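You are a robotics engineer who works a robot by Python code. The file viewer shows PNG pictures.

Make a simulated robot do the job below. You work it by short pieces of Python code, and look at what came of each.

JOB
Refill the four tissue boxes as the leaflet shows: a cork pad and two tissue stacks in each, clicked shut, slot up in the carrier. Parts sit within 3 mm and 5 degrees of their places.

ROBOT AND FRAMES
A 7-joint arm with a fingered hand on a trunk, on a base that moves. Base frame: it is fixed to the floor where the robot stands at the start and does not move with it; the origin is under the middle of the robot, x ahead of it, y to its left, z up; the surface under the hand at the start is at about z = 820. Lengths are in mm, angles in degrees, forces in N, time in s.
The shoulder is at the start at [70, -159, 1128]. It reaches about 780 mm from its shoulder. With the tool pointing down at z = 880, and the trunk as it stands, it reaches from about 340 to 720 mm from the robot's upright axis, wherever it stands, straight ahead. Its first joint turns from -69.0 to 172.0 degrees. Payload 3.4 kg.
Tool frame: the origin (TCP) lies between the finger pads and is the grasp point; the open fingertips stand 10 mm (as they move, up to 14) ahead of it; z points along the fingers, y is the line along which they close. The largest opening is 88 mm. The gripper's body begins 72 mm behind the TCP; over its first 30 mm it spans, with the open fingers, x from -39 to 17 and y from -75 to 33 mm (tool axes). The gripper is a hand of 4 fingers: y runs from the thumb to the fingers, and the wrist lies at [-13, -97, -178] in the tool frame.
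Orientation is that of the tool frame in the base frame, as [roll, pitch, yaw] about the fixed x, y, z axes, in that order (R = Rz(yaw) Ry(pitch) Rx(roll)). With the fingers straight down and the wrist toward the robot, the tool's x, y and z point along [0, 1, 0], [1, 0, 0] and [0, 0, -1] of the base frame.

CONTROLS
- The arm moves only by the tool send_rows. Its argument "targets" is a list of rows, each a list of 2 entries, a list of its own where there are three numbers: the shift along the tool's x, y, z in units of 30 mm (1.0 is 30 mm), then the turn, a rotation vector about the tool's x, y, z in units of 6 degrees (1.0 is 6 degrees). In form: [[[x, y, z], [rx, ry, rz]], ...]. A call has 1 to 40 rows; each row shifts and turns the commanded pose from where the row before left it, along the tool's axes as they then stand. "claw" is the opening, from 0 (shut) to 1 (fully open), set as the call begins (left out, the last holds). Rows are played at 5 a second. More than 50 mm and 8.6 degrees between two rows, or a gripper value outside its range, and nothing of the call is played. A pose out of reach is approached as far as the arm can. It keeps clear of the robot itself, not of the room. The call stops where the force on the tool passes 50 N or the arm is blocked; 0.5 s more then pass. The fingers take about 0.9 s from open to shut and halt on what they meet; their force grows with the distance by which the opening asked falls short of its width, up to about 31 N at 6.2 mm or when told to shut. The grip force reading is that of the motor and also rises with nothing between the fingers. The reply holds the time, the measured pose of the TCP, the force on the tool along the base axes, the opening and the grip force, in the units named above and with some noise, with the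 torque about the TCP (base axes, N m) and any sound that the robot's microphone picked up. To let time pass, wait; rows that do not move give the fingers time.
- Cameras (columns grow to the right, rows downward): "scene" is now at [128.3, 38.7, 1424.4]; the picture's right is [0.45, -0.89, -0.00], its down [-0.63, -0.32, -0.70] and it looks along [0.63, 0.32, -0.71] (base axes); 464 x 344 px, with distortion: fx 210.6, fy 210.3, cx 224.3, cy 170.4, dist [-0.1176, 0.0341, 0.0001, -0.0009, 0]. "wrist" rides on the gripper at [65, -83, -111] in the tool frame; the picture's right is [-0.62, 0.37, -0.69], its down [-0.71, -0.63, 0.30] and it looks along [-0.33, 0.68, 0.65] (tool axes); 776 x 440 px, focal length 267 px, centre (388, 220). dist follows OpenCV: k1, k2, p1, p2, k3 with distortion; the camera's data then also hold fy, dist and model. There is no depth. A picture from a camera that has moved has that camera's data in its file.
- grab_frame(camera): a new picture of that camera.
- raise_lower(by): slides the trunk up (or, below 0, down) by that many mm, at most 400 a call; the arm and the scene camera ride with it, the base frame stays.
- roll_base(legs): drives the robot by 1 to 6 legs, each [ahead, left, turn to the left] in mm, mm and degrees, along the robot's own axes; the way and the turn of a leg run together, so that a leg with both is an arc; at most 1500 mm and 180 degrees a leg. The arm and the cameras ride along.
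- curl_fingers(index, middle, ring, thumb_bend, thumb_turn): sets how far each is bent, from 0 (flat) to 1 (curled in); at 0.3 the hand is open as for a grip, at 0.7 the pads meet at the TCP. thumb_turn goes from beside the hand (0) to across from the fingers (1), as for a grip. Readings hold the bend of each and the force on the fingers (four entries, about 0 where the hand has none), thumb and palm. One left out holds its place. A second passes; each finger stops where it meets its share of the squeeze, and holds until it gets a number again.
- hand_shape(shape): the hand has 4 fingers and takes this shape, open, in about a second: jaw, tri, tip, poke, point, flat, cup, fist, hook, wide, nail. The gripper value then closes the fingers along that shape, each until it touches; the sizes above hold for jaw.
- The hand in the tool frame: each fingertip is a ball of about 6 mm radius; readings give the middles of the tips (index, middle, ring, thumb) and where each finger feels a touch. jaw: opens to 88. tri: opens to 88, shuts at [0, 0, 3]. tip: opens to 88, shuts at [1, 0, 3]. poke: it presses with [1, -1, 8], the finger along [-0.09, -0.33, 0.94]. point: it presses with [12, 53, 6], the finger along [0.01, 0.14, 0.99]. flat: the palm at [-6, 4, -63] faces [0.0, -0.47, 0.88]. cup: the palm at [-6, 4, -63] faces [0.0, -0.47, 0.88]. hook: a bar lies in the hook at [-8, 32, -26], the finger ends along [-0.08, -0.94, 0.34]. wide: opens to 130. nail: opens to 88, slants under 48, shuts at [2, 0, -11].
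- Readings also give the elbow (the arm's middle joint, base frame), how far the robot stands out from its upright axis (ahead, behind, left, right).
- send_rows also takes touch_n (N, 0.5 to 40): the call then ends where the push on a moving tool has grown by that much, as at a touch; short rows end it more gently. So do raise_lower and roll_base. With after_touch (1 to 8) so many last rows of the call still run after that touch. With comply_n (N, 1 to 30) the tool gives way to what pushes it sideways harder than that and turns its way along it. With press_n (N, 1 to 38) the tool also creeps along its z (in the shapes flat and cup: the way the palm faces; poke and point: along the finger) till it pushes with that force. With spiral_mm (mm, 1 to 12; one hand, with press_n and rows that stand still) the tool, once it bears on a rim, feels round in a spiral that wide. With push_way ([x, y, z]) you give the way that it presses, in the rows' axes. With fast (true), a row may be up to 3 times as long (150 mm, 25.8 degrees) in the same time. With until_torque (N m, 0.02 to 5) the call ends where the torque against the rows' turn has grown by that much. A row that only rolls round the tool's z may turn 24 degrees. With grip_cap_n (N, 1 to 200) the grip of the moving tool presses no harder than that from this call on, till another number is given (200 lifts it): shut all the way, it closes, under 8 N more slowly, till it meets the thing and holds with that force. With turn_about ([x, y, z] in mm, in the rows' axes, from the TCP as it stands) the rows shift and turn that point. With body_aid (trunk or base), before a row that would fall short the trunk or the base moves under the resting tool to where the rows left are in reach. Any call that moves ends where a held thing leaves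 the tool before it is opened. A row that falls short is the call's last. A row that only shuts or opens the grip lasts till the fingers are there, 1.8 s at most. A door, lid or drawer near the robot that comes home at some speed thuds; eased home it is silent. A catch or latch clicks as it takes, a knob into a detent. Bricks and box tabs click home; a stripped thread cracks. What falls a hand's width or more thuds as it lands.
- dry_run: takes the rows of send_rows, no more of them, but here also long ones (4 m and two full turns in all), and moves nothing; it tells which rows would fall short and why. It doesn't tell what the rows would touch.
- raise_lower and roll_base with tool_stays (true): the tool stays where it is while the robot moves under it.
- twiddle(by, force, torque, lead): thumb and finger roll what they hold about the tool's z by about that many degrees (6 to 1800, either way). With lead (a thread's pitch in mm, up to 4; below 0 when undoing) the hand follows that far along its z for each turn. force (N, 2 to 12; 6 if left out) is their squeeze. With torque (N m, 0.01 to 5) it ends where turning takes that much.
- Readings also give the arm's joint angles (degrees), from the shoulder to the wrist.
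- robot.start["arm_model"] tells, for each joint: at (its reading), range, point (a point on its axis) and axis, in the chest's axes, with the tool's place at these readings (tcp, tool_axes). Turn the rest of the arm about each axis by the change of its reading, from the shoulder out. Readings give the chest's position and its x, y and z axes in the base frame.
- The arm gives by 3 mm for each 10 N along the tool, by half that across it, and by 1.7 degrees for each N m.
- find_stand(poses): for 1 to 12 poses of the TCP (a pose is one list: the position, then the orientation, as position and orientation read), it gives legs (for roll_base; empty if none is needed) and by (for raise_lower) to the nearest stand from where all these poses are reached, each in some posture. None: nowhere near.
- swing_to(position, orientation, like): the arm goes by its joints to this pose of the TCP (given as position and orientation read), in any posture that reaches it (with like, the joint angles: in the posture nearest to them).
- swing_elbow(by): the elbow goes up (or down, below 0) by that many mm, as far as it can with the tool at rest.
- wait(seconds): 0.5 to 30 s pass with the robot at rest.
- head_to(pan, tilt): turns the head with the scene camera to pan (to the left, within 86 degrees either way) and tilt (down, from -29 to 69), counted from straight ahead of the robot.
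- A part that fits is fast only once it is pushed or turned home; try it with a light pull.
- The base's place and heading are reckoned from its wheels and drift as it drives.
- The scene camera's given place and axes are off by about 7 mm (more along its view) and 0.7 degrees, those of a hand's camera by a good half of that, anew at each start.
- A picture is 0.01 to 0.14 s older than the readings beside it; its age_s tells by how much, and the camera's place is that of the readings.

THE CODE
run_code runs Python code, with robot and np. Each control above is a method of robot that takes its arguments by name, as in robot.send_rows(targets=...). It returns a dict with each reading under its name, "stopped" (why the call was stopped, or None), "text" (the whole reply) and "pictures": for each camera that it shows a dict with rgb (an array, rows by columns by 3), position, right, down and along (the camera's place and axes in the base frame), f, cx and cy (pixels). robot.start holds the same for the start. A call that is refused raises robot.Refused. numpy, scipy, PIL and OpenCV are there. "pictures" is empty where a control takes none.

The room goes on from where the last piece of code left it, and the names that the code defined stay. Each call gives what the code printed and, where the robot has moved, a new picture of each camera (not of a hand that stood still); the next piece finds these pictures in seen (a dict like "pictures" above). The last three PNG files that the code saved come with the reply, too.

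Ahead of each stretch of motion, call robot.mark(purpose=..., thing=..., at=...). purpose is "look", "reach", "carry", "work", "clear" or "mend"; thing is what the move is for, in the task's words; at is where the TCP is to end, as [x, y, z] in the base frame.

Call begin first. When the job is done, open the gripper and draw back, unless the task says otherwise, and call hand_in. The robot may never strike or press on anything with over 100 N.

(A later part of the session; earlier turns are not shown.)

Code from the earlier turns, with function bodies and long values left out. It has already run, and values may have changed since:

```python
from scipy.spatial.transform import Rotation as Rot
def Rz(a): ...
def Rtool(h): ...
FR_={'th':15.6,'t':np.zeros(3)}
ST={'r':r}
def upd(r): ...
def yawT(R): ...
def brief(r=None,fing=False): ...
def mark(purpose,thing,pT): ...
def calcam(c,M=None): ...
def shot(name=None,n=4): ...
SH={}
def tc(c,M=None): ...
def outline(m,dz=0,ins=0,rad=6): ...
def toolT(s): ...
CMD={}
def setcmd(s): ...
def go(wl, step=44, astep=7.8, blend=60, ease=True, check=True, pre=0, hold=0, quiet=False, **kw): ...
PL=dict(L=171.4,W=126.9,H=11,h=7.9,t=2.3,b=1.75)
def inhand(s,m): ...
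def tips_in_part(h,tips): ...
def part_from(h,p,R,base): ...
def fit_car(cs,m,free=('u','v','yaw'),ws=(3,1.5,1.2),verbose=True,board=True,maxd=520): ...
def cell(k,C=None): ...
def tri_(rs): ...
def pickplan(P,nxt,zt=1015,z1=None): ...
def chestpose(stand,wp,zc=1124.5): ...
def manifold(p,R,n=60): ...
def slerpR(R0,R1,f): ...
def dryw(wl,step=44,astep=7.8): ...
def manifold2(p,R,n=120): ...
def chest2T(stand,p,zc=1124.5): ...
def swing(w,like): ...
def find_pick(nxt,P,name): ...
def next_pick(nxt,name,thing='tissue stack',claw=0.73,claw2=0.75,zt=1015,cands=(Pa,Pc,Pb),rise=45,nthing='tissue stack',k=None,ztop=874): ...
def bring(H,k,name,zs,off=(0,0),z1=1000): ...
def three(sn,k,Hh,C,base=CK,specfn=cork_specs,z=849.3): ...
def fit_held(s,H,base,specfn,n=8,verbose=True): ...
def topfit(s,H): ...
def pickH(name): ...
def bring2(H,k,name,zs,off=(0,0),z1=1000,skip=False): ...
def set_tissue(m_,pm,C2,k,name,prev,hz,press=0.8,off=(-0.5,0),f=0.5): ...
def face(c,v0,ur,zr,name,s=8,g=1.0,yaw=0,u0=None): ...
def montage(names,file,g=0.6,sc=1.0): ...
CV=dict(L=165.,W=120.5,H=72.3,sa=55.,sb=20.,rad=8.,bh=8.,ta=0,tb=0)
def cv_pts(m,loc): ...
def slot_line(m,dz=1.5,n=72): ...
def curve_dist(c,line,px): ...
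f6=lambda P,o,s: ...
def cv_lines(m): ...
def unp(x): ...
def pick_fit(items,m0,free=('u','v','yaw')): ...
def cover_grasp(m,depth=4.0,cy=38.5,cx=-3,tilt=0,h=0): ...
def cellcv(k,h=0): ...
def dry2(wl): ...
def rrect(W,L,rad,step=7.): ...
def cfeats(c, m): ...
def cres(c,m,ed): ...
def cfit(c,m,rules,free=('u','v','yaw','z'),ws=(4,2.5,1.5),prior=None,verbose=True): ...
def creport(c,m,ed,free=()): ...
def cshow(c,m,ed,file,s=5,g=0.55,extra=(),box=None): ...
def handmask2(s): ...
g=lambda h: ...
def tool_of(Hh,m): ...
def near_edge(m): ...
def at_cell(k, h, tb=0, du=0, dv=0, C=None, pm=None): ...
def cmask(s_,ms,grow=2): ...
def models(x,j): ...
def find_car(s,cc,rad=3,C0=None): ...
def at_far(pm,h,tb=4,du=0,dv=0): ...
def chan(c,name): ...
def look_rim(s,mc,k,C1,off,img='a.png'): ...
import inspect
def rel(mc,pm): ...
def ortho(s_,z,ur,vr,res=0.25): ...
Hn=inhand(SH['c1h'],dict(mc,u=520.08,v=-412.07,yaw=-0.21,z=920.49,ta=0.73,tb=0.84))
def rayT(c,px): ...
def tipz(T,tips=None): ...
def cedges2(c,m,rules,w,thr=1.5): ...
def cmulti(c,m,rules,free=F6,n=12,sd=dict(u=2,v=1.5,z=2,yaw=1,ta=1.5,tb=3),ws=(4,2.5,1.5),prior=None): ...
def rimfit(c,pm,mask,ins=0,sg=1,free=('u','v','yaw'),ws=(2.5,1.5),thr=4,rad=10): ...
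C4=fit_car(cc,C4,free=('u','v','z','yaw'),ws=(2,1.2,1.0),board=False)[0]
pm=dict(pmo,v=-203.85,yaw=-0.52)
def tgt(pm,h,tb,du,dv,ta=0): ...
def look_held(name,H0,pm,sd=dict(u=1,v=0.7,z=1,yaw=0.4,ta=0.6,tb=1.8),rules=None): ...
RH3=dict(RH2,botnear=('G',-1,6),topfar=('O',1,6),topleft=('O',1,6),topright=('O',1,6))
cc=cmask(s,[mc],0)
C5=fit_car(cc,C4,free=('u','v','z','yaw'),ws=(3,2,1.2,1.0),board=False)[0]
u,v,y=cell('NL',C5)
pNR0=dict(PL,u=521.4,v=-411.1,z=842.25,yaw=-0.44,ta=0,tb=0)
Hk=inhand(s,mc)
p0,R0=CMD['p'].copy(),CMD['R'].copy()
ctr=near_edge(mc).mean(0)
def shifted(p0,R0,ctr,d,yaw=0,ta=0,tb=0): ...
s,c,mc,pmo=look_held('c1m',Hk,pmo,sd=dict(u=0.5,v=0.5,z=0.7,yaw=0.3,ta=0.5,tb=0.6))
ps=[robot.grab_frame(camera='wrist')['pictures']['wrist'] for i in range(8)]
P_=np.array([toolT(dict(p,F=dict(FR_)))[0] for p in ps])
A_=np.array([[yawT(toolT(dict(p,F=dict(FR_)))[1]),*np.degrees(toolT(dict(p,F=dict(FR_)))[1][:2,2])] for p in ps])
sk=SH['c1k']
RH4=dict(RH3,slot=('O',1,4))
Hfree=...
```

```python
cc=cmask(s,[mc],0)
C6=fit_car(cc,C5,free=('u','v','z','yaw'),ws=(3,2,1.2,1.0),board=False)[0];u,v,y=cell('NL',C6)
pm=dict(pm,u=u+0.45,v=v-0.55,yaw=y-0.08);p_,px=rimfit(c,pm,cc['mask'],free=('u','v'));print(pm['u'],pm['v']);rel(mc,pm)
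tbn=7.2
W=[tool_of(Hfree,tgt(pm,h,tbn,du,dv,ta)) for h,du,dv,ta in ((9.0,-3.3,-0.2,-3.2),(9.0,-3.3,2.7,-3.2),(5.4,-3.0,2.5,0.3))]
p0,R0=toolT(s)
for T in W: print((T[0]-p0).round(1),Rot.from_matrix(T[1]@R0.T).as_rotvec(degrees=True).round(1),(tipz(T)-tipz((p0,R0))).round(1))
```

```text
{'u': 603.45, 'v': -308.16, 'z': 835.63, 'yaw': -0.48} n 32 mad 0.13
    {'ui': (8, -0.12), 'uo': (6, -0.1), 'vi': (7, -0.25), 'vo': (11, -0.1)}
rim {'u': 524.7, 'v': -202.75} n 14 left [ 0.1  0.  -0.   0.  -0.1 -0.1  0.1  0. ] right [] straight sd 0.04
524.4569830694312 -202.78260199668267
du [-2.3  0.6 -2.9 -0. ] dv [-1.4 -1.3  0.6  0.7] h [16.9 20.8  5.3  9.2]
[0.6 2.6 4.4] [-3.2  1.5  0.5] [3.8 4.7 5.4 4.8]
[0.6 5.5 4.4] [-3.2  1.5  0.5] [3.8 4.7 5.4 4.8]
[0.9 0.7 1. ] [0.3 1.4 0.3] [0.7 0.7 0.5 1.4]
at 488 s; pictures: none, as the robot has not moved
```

```python
pmy=dict(pm,yaw=pm['yaw']-0.6)
W=[tool_of(Hfree,tgt(pmy,h,tbn,du,dv,ta)) for h,du,dv,ta in ((9.0,-4,-0.2,-3.2),(8.6,-4,3.0,-3.2),(4.8,-3.8,2.8,0.3))]
setcmd(s)
r=go(W,step=2.5,astep=1.2,blend=0.5,hold=5,ease=False)
s=shot('c1n',8);s['mask']=handmask2(s);c=tc(s)
def measure(s,H0,k,off,Cg,sd=dict(u=0.7,v=0.7,z=0.7,yaw=0.4,ta=1,tb=0.6),rules=None,m1=None):
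    c=tc(s);m1=m1 or part_from(H0,*toolT(s),CV)
    mc,ed=cmulti(c,m1,rules or RH4,n=12,sd=sd,ws=(3,2,1.2));cc=cmask(s,[mc],0)
    Cn=fit_car(cc,Cg,free=('u','v','z','yaw'),ws=(3,2,1.2,1.0),board=False)[0];u,v,y=cell(k,Cn)
    pm=dict(PL,u=u+off[0],v=v+off[1],z=Cn['z']+6.0,yaw=y+off[2],ta=0,tb=0)
    try:
        p_,px=rimfit(c,pm,cc['mask'],free=('u','v'));print('   plate off',round(p_['u']-u,2),round(p_['v']-v,2))
    except Exception as e: print('no rim')
    rel(mc,pm);cshow(c,mc,ed,'b.png',s=5,box=(205,45,505,370),g=0.5,extra=[outline(pm,rad=10)])
    H_=inhand(s,mc);print('tips over carrier',(tipz(toolT(s))-Cn['z']).round(1),'in hand',H_[0].round(1),Rot.from_matrix(H_[1]@Rtool(0)).as_rotvec(degrees=True).round(1))
    return mc,pm,Cn
mc,pm,C7=measure(s,Hfree,'NL',(0.55,-0.55,-0.08),C6)
```

```text
t 491.0 TCP [ 492.46 -200.73  918.6 ] yaw -3.0 tilt [-25.06   1.76] F [-0.4, -0.9, -0.9] T [-0.02, 0.06, -0.03] gap 20.8 grip 5.9 stop None
  bend [0.62, 0.66, 0.6, 0.58, 1.0] ff [4.7, 0.3, 0.1, 0.0, 5.2, 0.1] tips [[5.7, 15.3, 2.6], [-9.2, 11.1, 2.3], [-22.9, 17.4, -0.6], [1.5, -19.1, 1.8]]
   ['mean force: [0.2, -0.01, -1.1]', 'touch: [[5.8, 18.9, -11.0], [-9.2, 19.5, -12.0], -, [0.8, -15.3, 1.2]]', "joints allow a turn about the tool's z of: [150.0, -150.0]"]
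{'u': 532.58, 'v': -201.42, 'yaw': -0.66, 'z': 922.15, 'ta': -0.26, 'tb': 7.07} inl 53
    topcleft n1 -0.35±0.00 | topleft n14 0.02±0.11 | botcnear n2 -0.18±0.02 | botnear n12 0.02±0.05 | topcright n2 -0.08±0.17 | topfar n9 -0.01±0.16 | slot n14 -0.02±0.23
{'u': 604.52, 'v': -309.22, 'z': 836.66, 'yaw': -0.47} n 30 mad 0.09
    {'ui': (8, -0.07), 'uo': (6, -0.08), 'vi': (6, -0.05), 'vo': (10, -0.02)}
no rim
du [-1.9 -2.1 -2.8 -3. ] dv [2.3 2.3 2.  2. ] h [18.5 19.2  3.9  4.6]
tips over carrier [72.8 74.8 74.5 88.6] in hand [  1.6  35.5 -21.4] [-18.9  -1.4  -2.2]
at 491 s; pictures: scene, wrist, b.png
```

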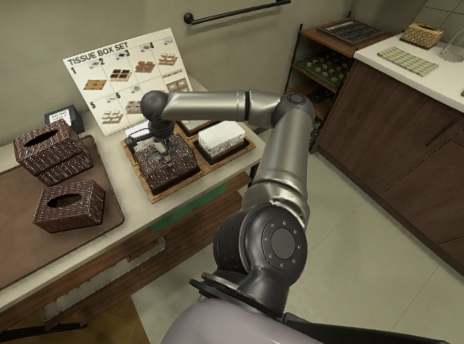

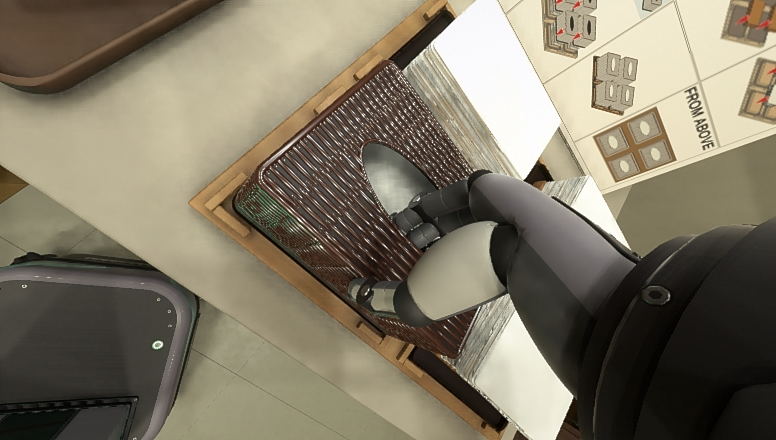

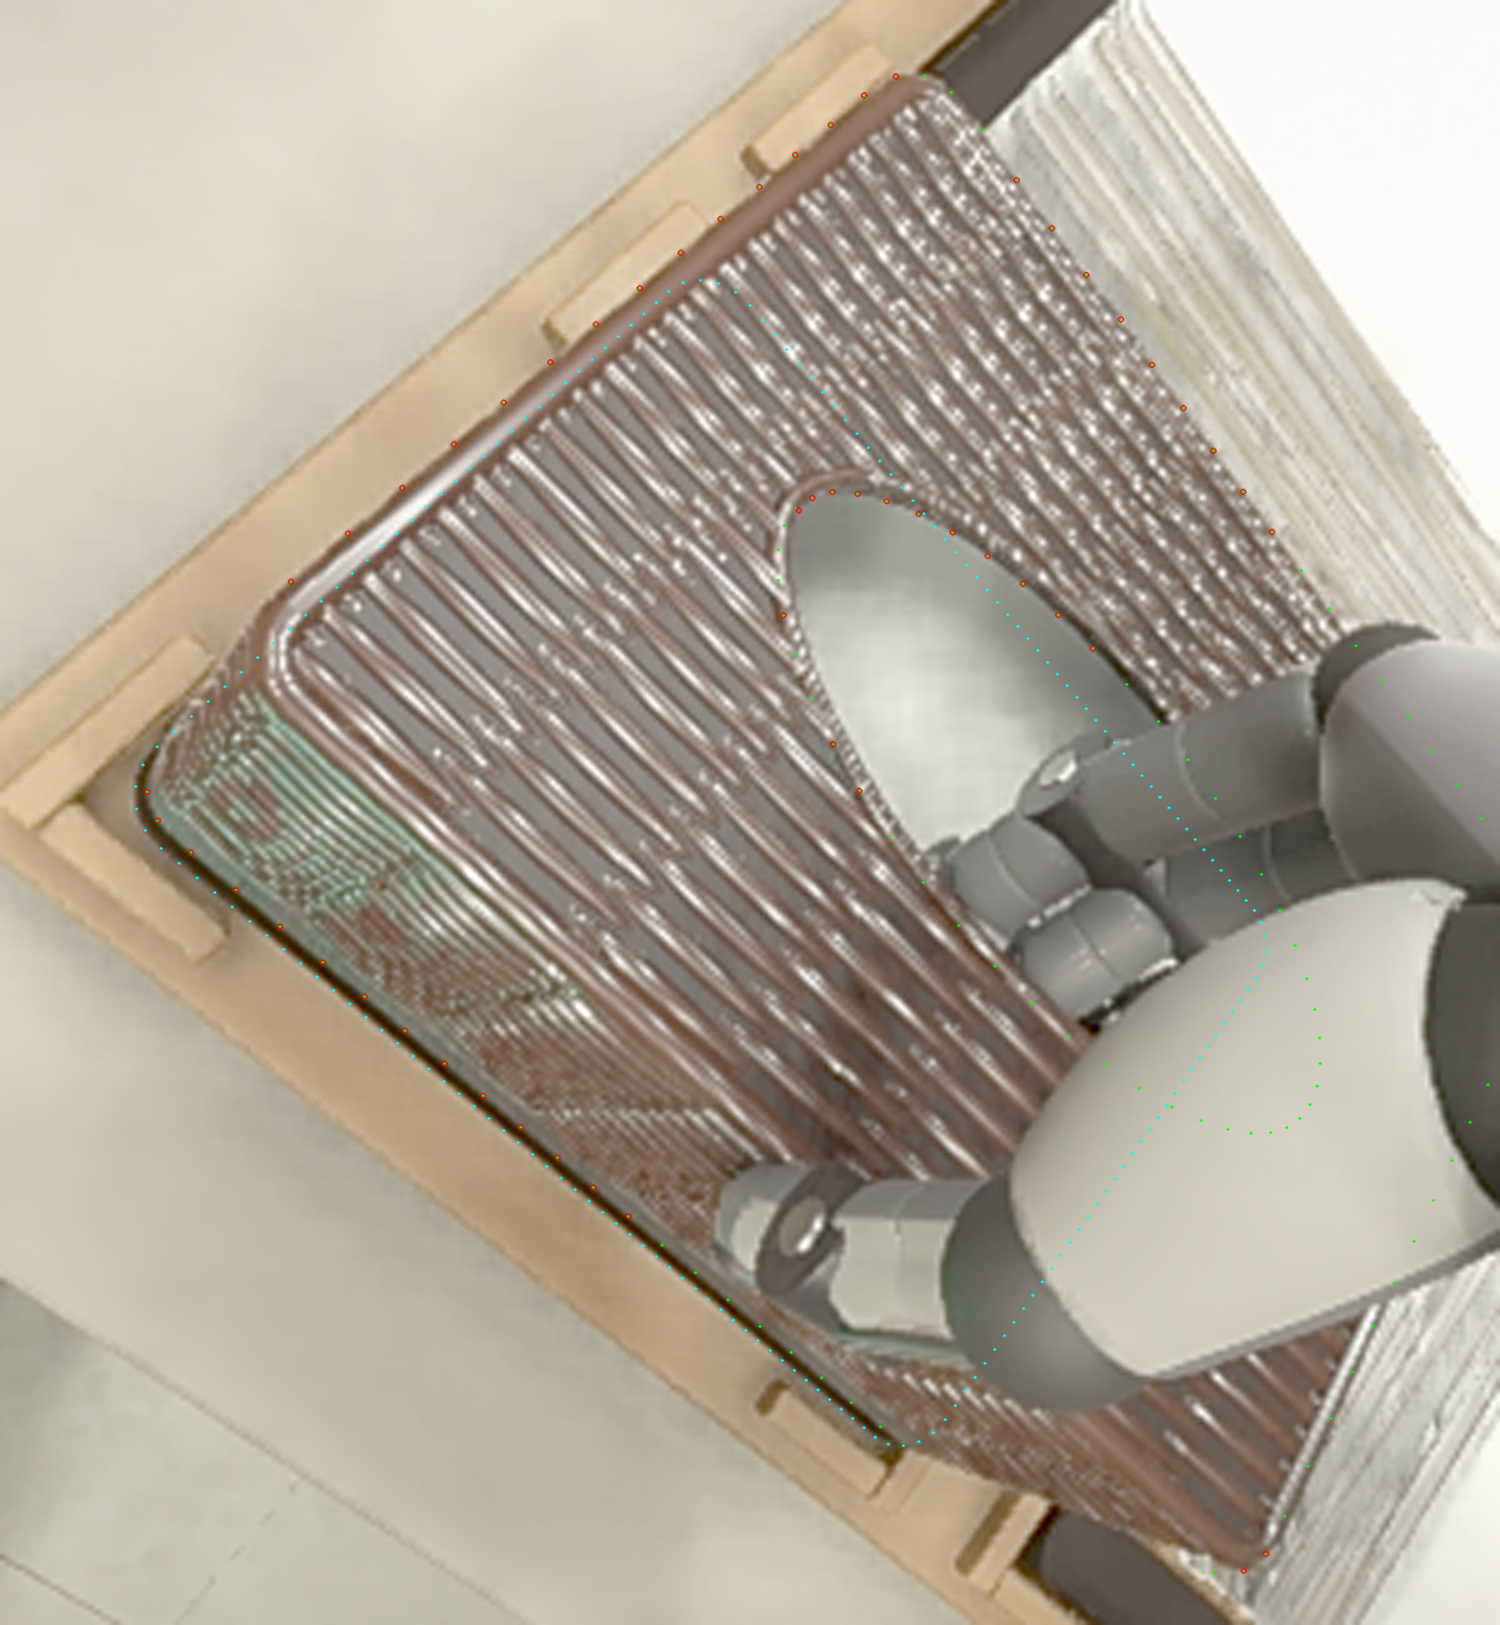

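```python
Hk=inhand(s,mc);p0,R0=CMD['p'].copy(),CMD['R'].copy()
r=go([(p0+[6.3,-0.6,0.2],R0)],step=2.5,hold=4,ease=False)
s=shot('c1o',8);s['mask']=handmask2(s);c=tc(s)
mc,pm,C7=measure(s,Hk,'NL',(0.55,-0.55,-0.08),C7,sd=dict(u=0.7,v=0.7,z=0.7,yaw=0.4,ta=0.6,tb=1.2))
```

```text
t 492.5 TCP [ 498.44 -203.12  919.5 ] yaw -3.0 tilt [-25.06   1.76] F [-1.8, 0.2, -0.1] T [0.01, 0.09, -0.01] gap 21.1 grip 6.2 stop None
  bend [0.62, 0.66, 0.6, 0.58, 1.0] ff [4.2, 0.4, 0.1, 0.1, 5.8, 0.0] tips [[5.7, 15.3, 2.6], [-9.2, 11.1, 2.3], [-22.9, 17.4, -0.6], [1.3, -21.6, 1.6]]
   ['mean force: [-0.99, -0.26, -0.32]', 'touch: [[5.8, 19.1, -10.4], [-10.2, 20.2, -11.6], -, [1.5, -16.2, 0.6]]', "joints allow a turn about the tool's z of: [150.0, -150.0]"]
{'u': 538.31, 'v': -202.08, 'yaw': -0.52, 'z': 922.46, 'ta': -0.12, 'tb': 9.61} inl 46
    topcleft n1 0.25±0.00 | topleft n11 -0.00±0.16 | botcnear n2 0.49±0.68 | botnear n12 -0.02±0.05 | topcright n2 0.12±0.16 | topright n1 0.70±0.00 | topfar n9 -0.11±0.21 | slot n14 0.06±0.39
{'u': 604.84, 'v': -308.73, 'z': 836.77, 'yaw': -0.47} n 33 mad 0.19
    {'ui': (9, -0.19), 'uo': (6, -0.18), 'vi': (6, -0.22), 'vo': (12, -0.02)}
rim {'u': 526.19, 'v': -203.27} n 27 left [ 0.1 -0.  -0.   0.   0.  -0.1  0.  -0. ] right [-0.8 -0.6] straight sd 0.04
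   plate off 0.8 -0.46
du [ 0.4  0.5 -1.3 -1.2] dv [1.2 1.2 1.2 1.2] h [22.  22.3  2.2  2.5]
tips over carrier [74.5 76.4 76.1 91.5] in hand [  1.9  35.7 -19.9] [-16.5  -1.4  -2.3]
at 493 s; pictures: scene, wrist, b.png
```

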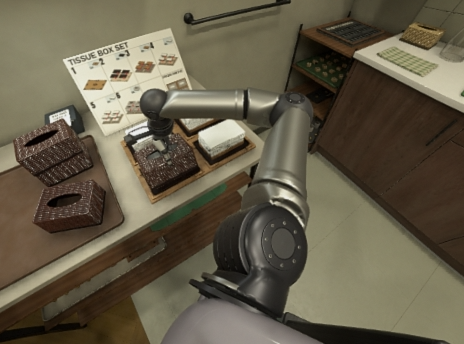

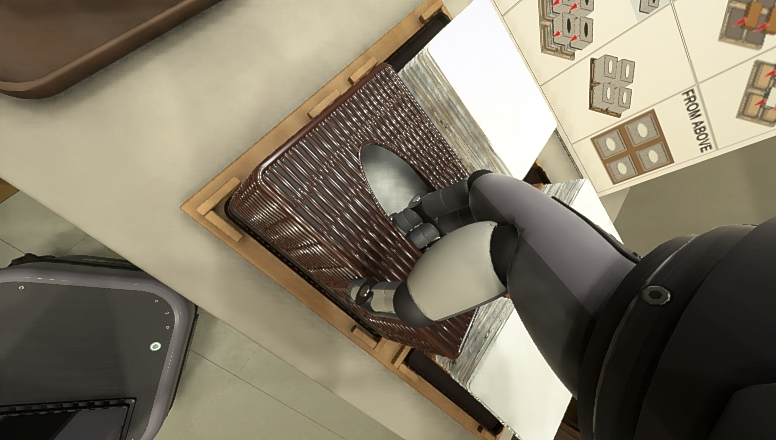

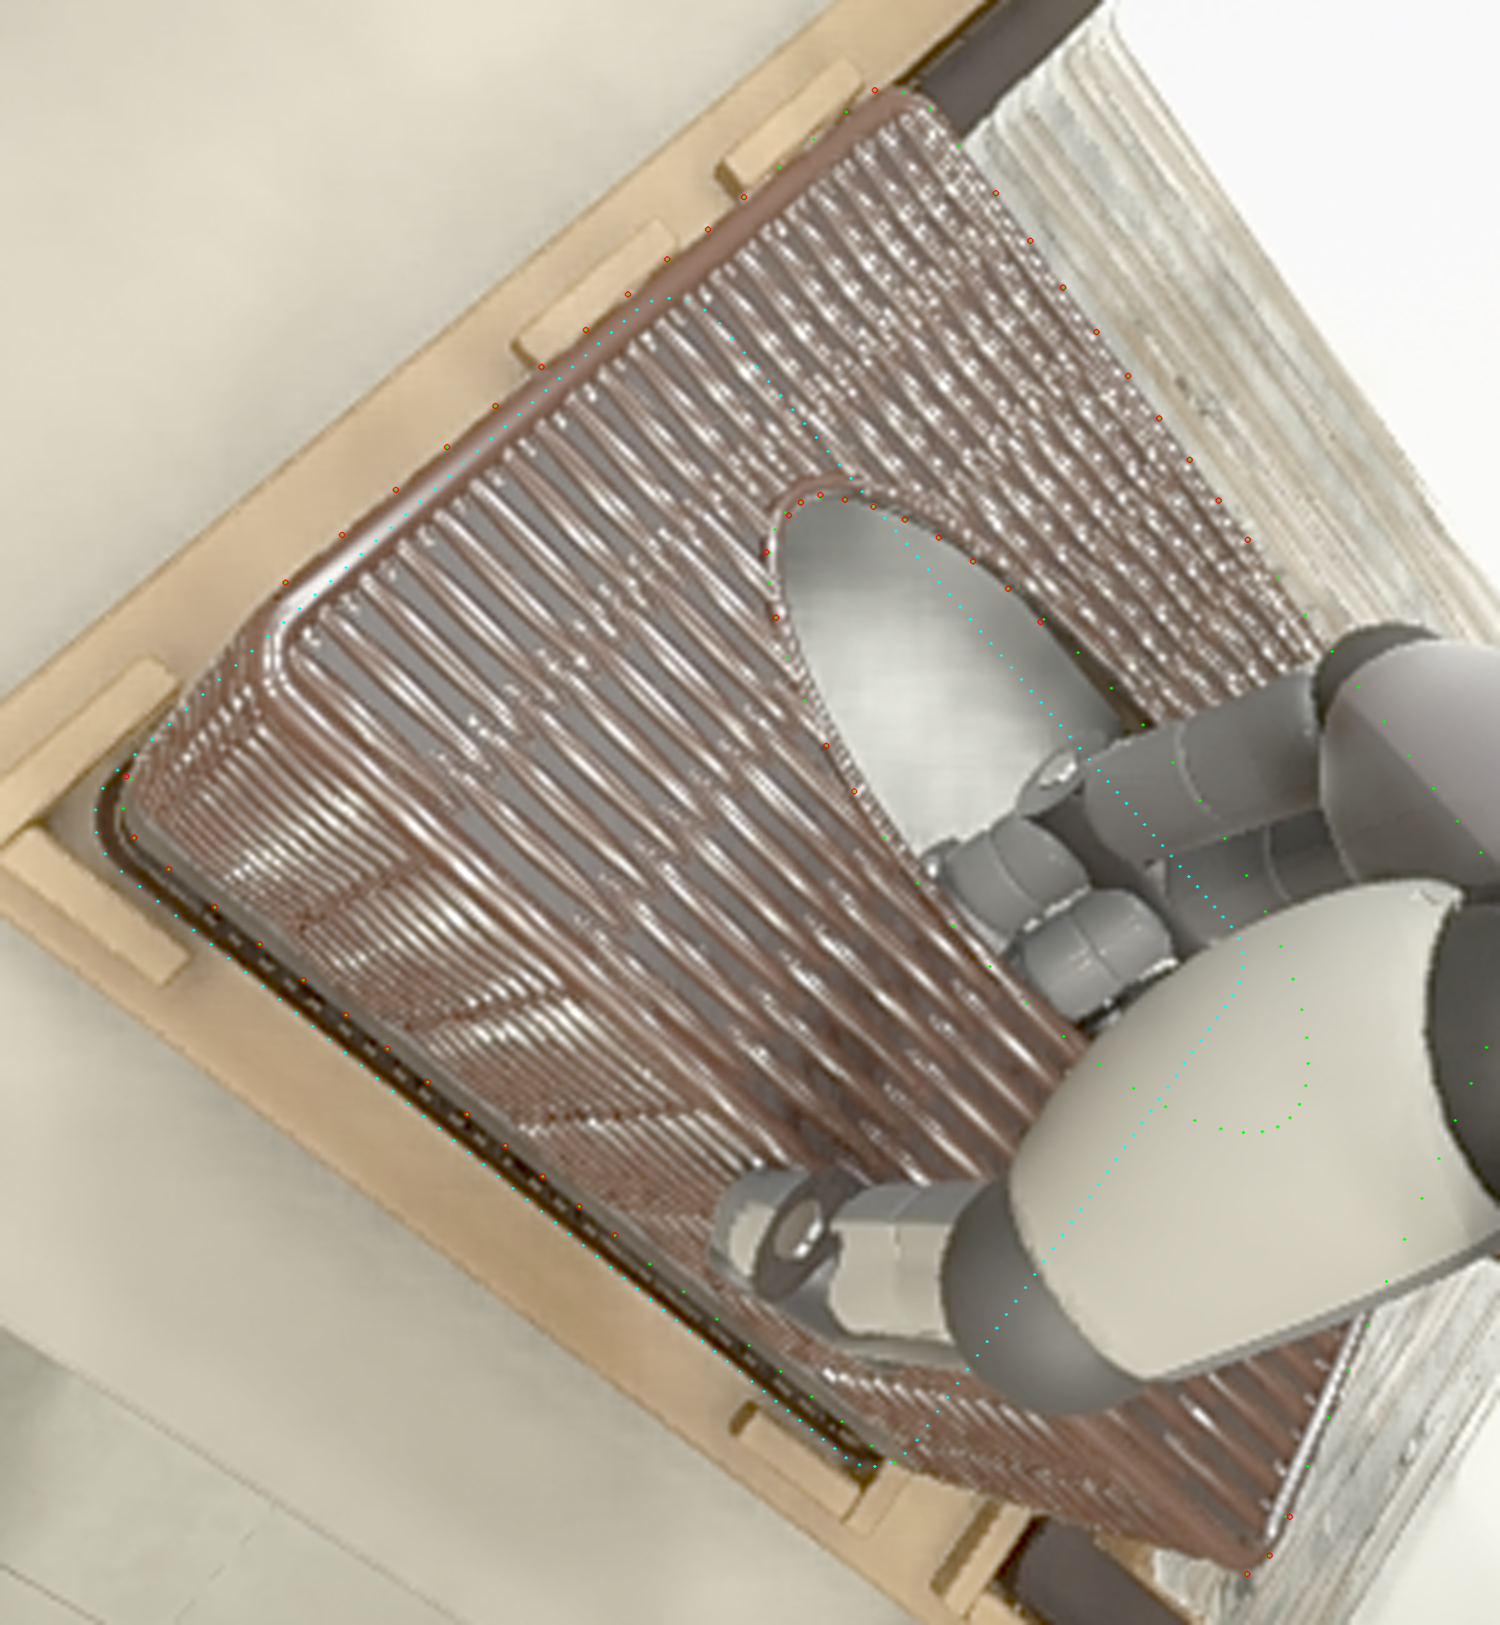

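```python
p0,R0=CMD['p'].copy(),CMD['R'].copy()
hov=(np.array([pm['u']-1,pm['v']+2.5,936.]),Rtool(pm['yaw']))
mark('clear','cover 1',hov[0])
r=upd(robot.curl_fingers(thumb_bend=0.43));brief(r,True)
s=shot('c1p',4);s['mask']=handmask2(s)
mc,pm,C7=measure(s,None,'NL',(0.7,-0.5,-0.08),C7,m1=mc,sd=dict(u=0.7,v=0.7,z=0.7,yaw=0.4,ta=0.8,tb=1.0))
print(tips_in_part(inhand(s,mc),ST['r']['fingertips']).round(1),np.degrees(Rtool(0)[:2,2]))
```

```text
t 493.5 TCP [ 497.78 -203.98  919.8 ] yaw -2.9 tilt [-24.88   1.8 ] F [-0.2, 0.3, -0.8] T [0.03, 0.02, -0.03] gap 34.4 grip 0.2 stop None
  bend [0.61, 0.67, 0.6, 0.51, 1.0] ff [0.3, 0.2, 0.1, 0.1, 0.0, 0.1] tips [[5.8, 15.7, 3.0], [-9.2, 11.1, 2.3], [-22.9, 17.4, -0.6], [-1.8, -32.9, 2.2]]
   ['mean force: [-0.52, -0.29, -0.52]', 'touch: [[5.8, 15.8, -8.1], -, -, -]']
{'u': 537.19, 'v': -202.29, 'yaw': -0.15, 'z': 921.13, 'ta': -0.06, 'tb': 10.24} inl 43
    topleft n11 0.30±0.43 | botcnear n3 -0.14±0.30 | botnear n12 -0.05±0.14 | topcright n2 0.15±0.26 | topright n1 0.23±0.00 | topfar n9 -0.07±0.14 | slot n10 0.06±0.26
{'u': 604.81, 'v': -308.72, 'z': 837.05, 'yaw': -0.48} n 26 mad 0.12
    {'ui': (7, -0.09), 'uo': (5, -0.1), 'vi': (4, -0.38), 'vo': (10, -0.08)}
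no rim
du [-2.1 -1.  -3.9 -2.9] dv [0.5 0.5 1.3 1.4] h [21.3 21.4  0.2  0.3]
tips over carrier [73.4 75.9 75.6 95.3] in hand [  1.6  34.6 -18.1] [-15.7  -1.5  -2.7]
[[-23.7   5.6 -15.1]
 [-28.6  -9.2 -13.5]
 [-22.5 -23.2 -12.6]
 [-70.5   0.1  -1.3]] [0. 0.]
at 494 s; pictures: scene, wrist, b.png
```

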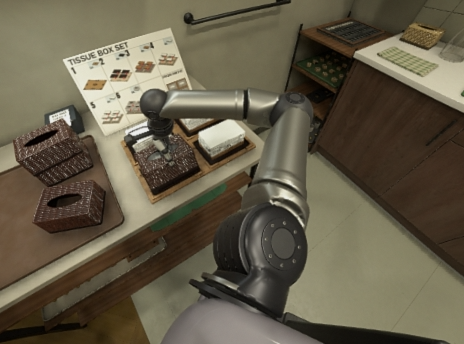

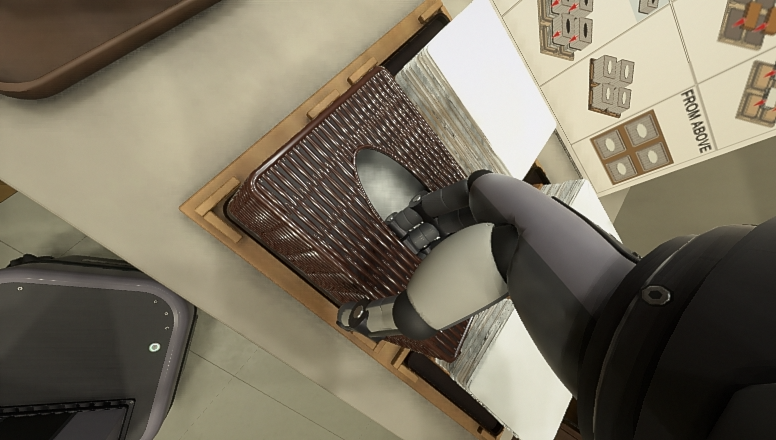

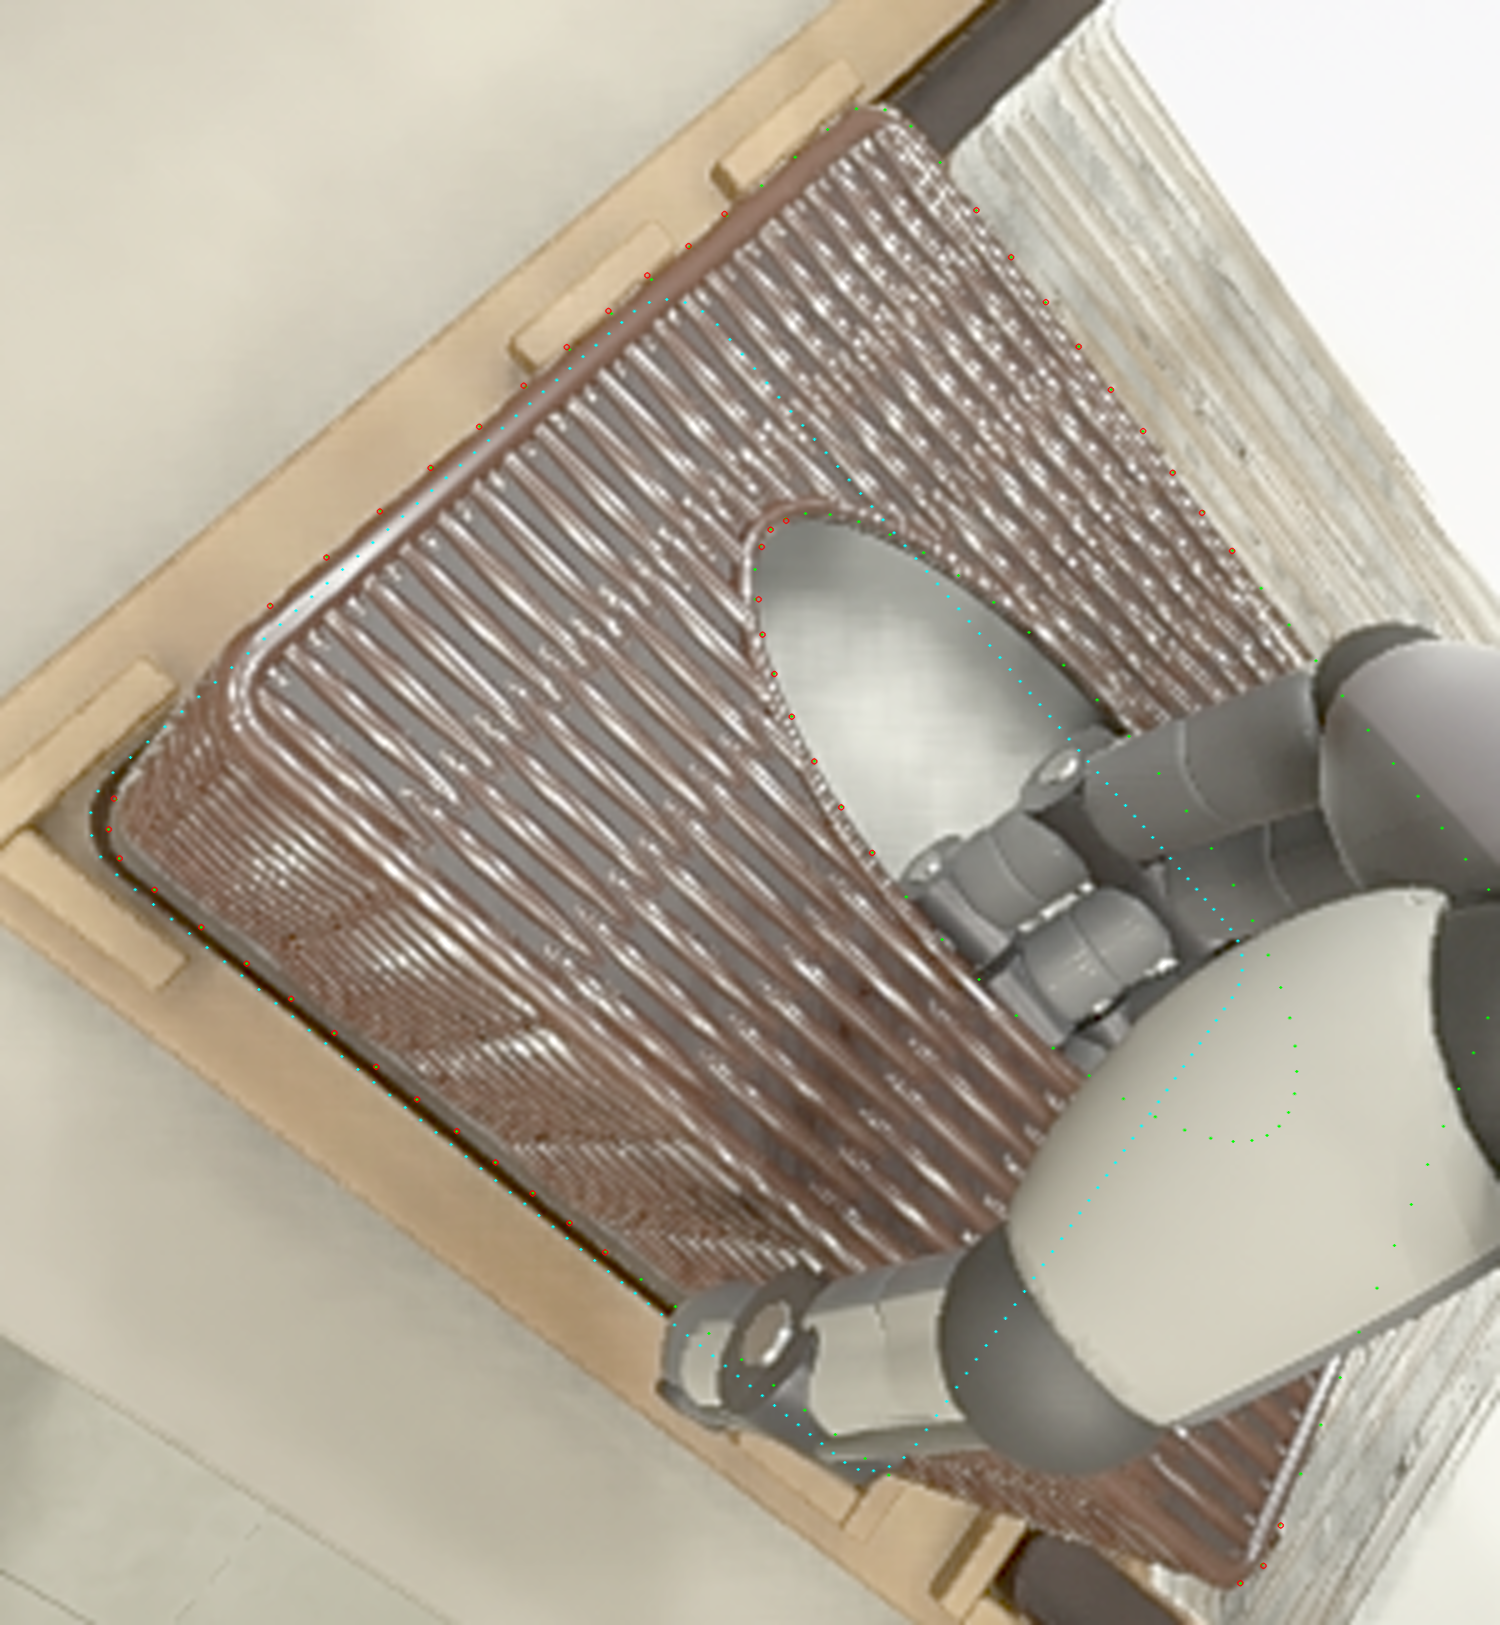

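```python
r=upd(robot.curl_fingers(thumb_bend=0.27));print(r['fingertips'],r['bend'])
p0,R0=CMD['p'].copy(),CMD['R'].copy()
r=go([(p0+[12,0,0.8],R0)],step=3,hold=3)
s=shot('c1q',8);s['mask']=handmask2(s)
m1=dict(tgt(pm,2,1.5,-1.5,1.0))
mc,pm,C7=measure(s,None,'NL',(0.7,-0.5,-0.08),C7,m1=m1,sd=dict(u=1.5,v=0.7,z=2,yaw=0.4,ta=0.8,tb=2.0))
print(tips_in_part(inhand(s,mc),ST['r']['fingertips']).round(1))
```

```text
[[4.6, 14.6, 3.2], [-9.2, 11.1, 2.3], [-22.9, 17.4, -0.6], [-4.1, -49.3, 1.0]] [0.62, 0.67, 0.6, 0.34, 1.0]
t 496.9 TCP [ 509.49 -203.71  919.5 ] yaw -3.0 tilt [-24.87   1.84] F [-0.7, -0.8, -1.1] T [0.0, -0.01, -0.01] gap 52.7 grip 0.3 stop None
  bend [0.62, 0.67, 0.6, 0.34, 1.0] ff [0.1, 0.4, 0.1, 0.1, 0.0, 0.1] tips [[4.6, 14.6, 3.2], [-9.2, 11.1, 2.3], [-22.9, 17.4, -0.6], [-5.0, -52.9, -0.8]]
   ['mean force: [-0.29, -0.21, -0.1]', 'touch: [-, [-8.3, 7.4, -2.0], -, -]', "joints allow a turn about the tool's z of: [140.0, -140.0]"]
{'u': 530.08, 'v': -200.46, 'yaw': -0.61, 'z': 916.26, 'ta': -1.61, 'tb': 4.4} inl 31
    topcleft n1 0.78±0.00 | topleft n13 -0.01±0.25 | botcnear n1 -0.19±0.00 | botnear n15 0.00±0.14 | topfar n1 -0.06±0.00 | slot n4 -0.38±0.42
{'u': 604.95, 'v': -308.68, 'z': 836.93, 'yaw': -0.46} n 26 mad 0.16
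    {'ui': (6, -0.12), 'uo': (4, -0.1), 'vi': (4, -0.45), 'vo': (12, -0.08)}
rim {'u': 526.46, 'v': -203.24} n 3 left [ 0.1 -0.1  0.1] right [] straight sd nan
   plate off 0.99 -0.47
du [-1.8 -1.8 -2.2 -2.2] dv [0.8 0.9 0.6 0.6] h [ 7.6 11.7 -1.5  2.6]
tips over carrier [ 74.3  76.5  76.2 107.3] in hand [ 1.9 19.9 -5. ] [-21.5  -2.8  -1.9]
[[ -7.8   3.2  -5.6]
 [-11.3 -10.5  -4. ]
 [ -5.  -24.5  -4.2]
 [-69.5  -5.   22.5]]
at 497 s; pictures: scene, wrist, b.png
```

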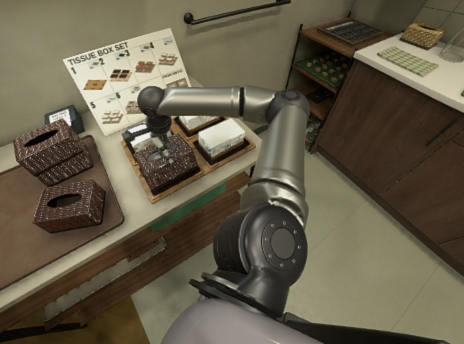

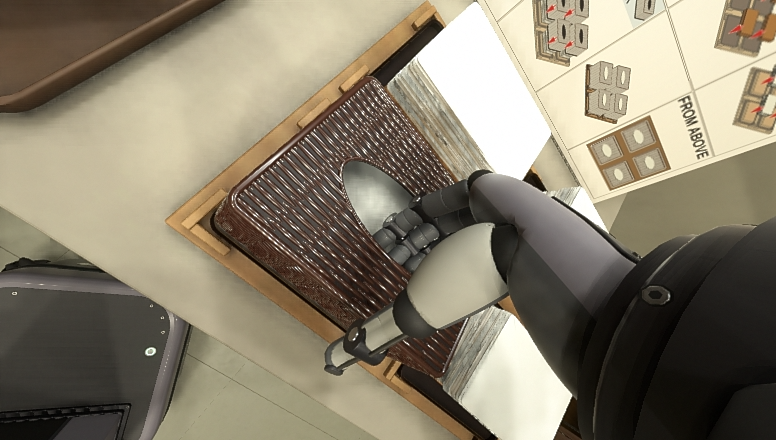

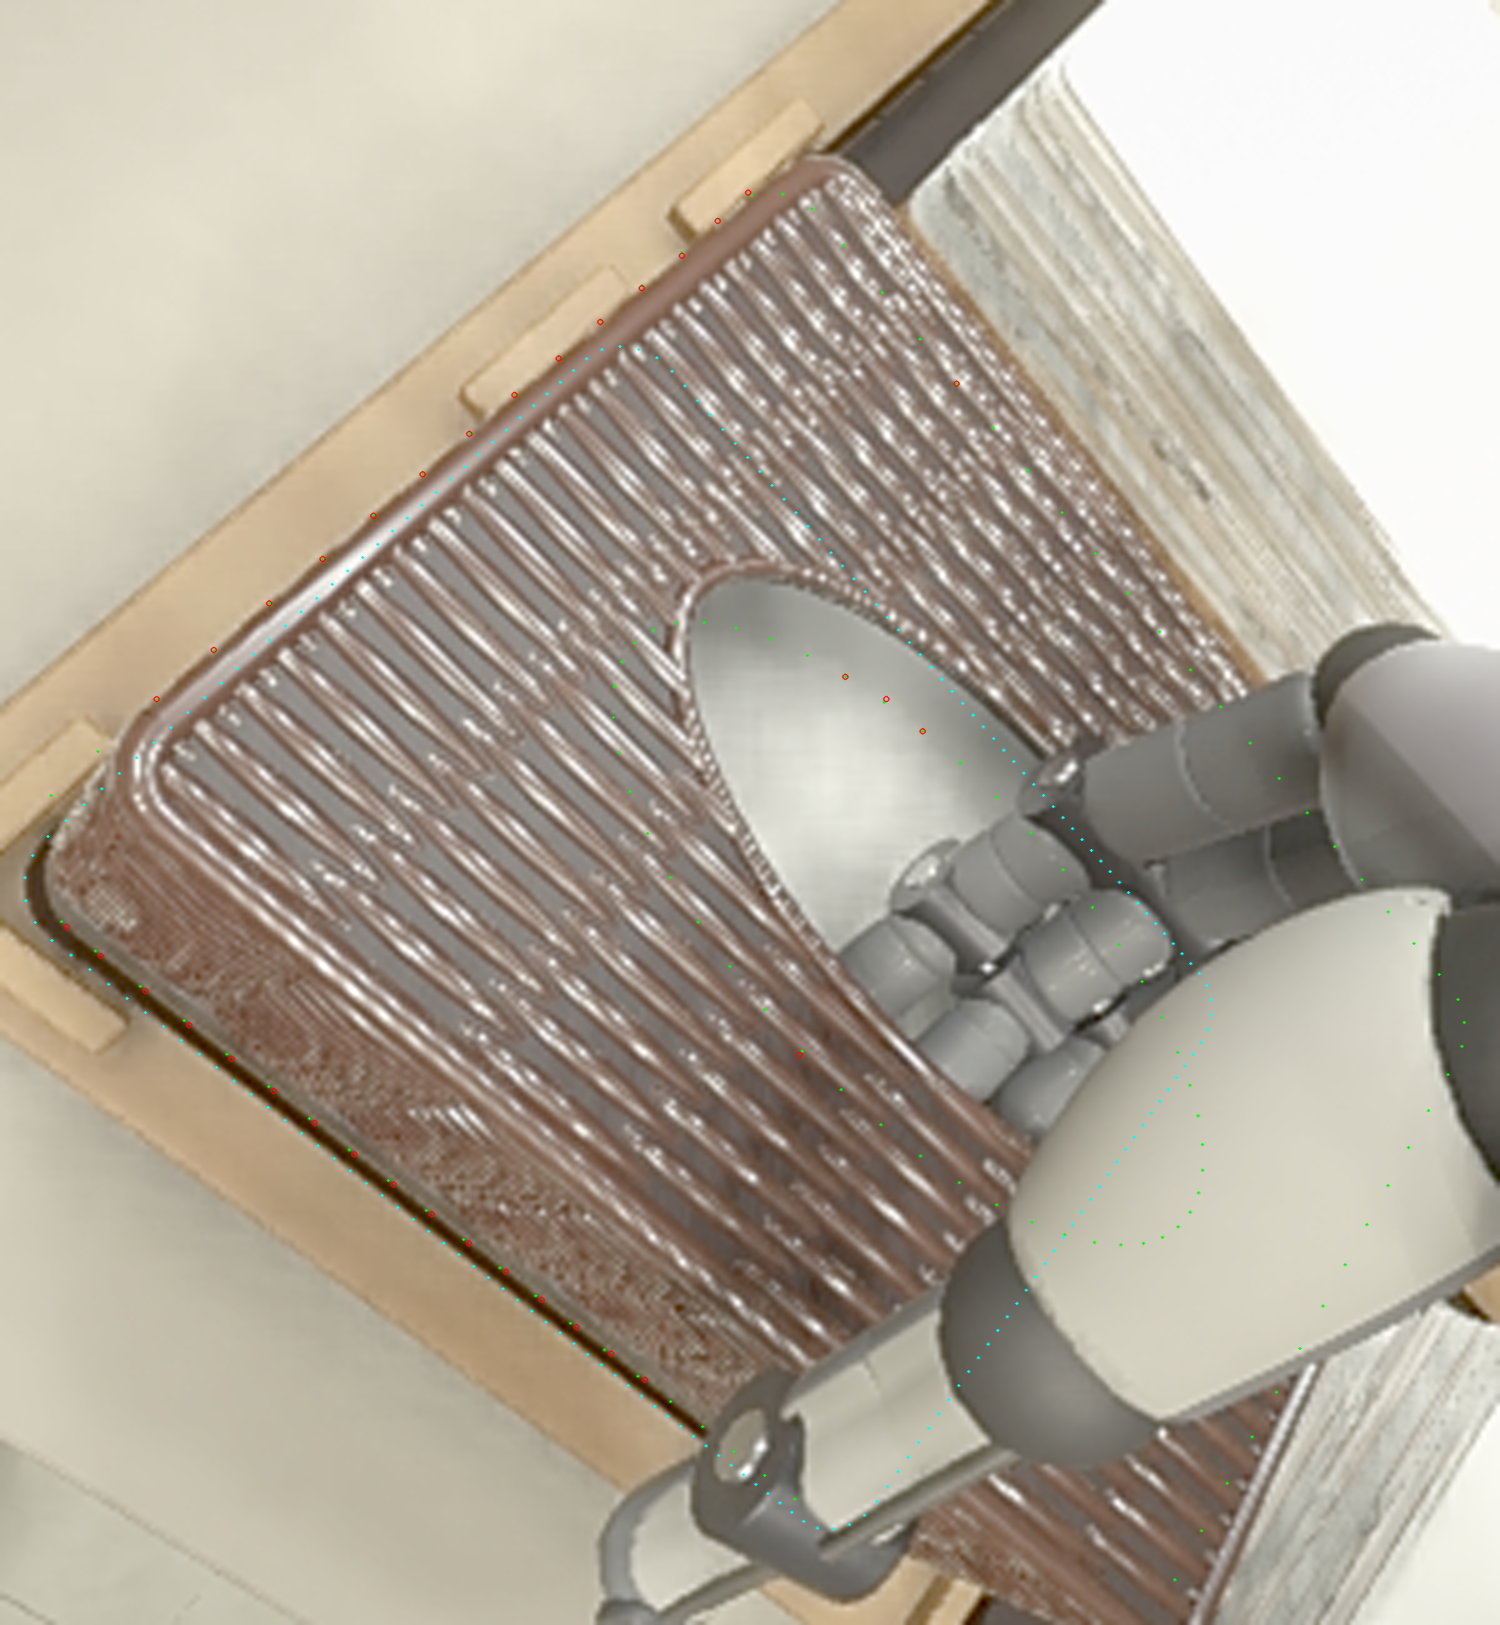

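```python
mc,pm,C7=measure(s,None,'NL',(0.9,-0.5,-0.08),C7,m1=tgt(pm,1,9,-2.5,1.0),sd=dict(u=1.5,v=0.7,z=1,yaw=0.4,ta=0.6,tb=1.0))
print(tips_in_part(inhand(s,mc),ST['r']['fingertips']).round(1))
```

```text
{'u': 537.12, 'v': -201.88, 'yaw': -0.48, 'z': 922.66, 'ta': 1.45, 'tb': 9.3} inl 46
    topcleft n2 -0.06±0.10 | topleft n14 -0.04±0.37 | botnear n15 0.04±0.11 | topcright n2 -0.28±0.43 | topright n2 -0.00±0.06 | topfar n8 0.13±0.53 | slot n11 -0.11±0.38
{'u': 604.93, 'v': -308.72, 'z': 837.05, 'yaw': -0.47} n 24 mad 0.12
    {'ui': (6, -0.09), 'uo': (4, -0.12), 'vi': (2, -0.45), 'vo': (12, -0.04)}
no rim
du [-0.8 -0.9 -2.3 -2.5] dv [3.2 3.3 3.6 3.6] h [23.6 19.9  4.4  0.7]
tips over carrier [ 74.1  76.3  76.  107.1] in hand [  1.   23.5 -13.9] [-16.6   0.1  -2.7]
[[-13.2   4.1 -13.9]
 [-16.9  -9.5 -11.9]
 [-10.7 -23.5 -10.8]
 [-77.1  -2.4   9.3]]
at 497 s; pictures: b.png
```

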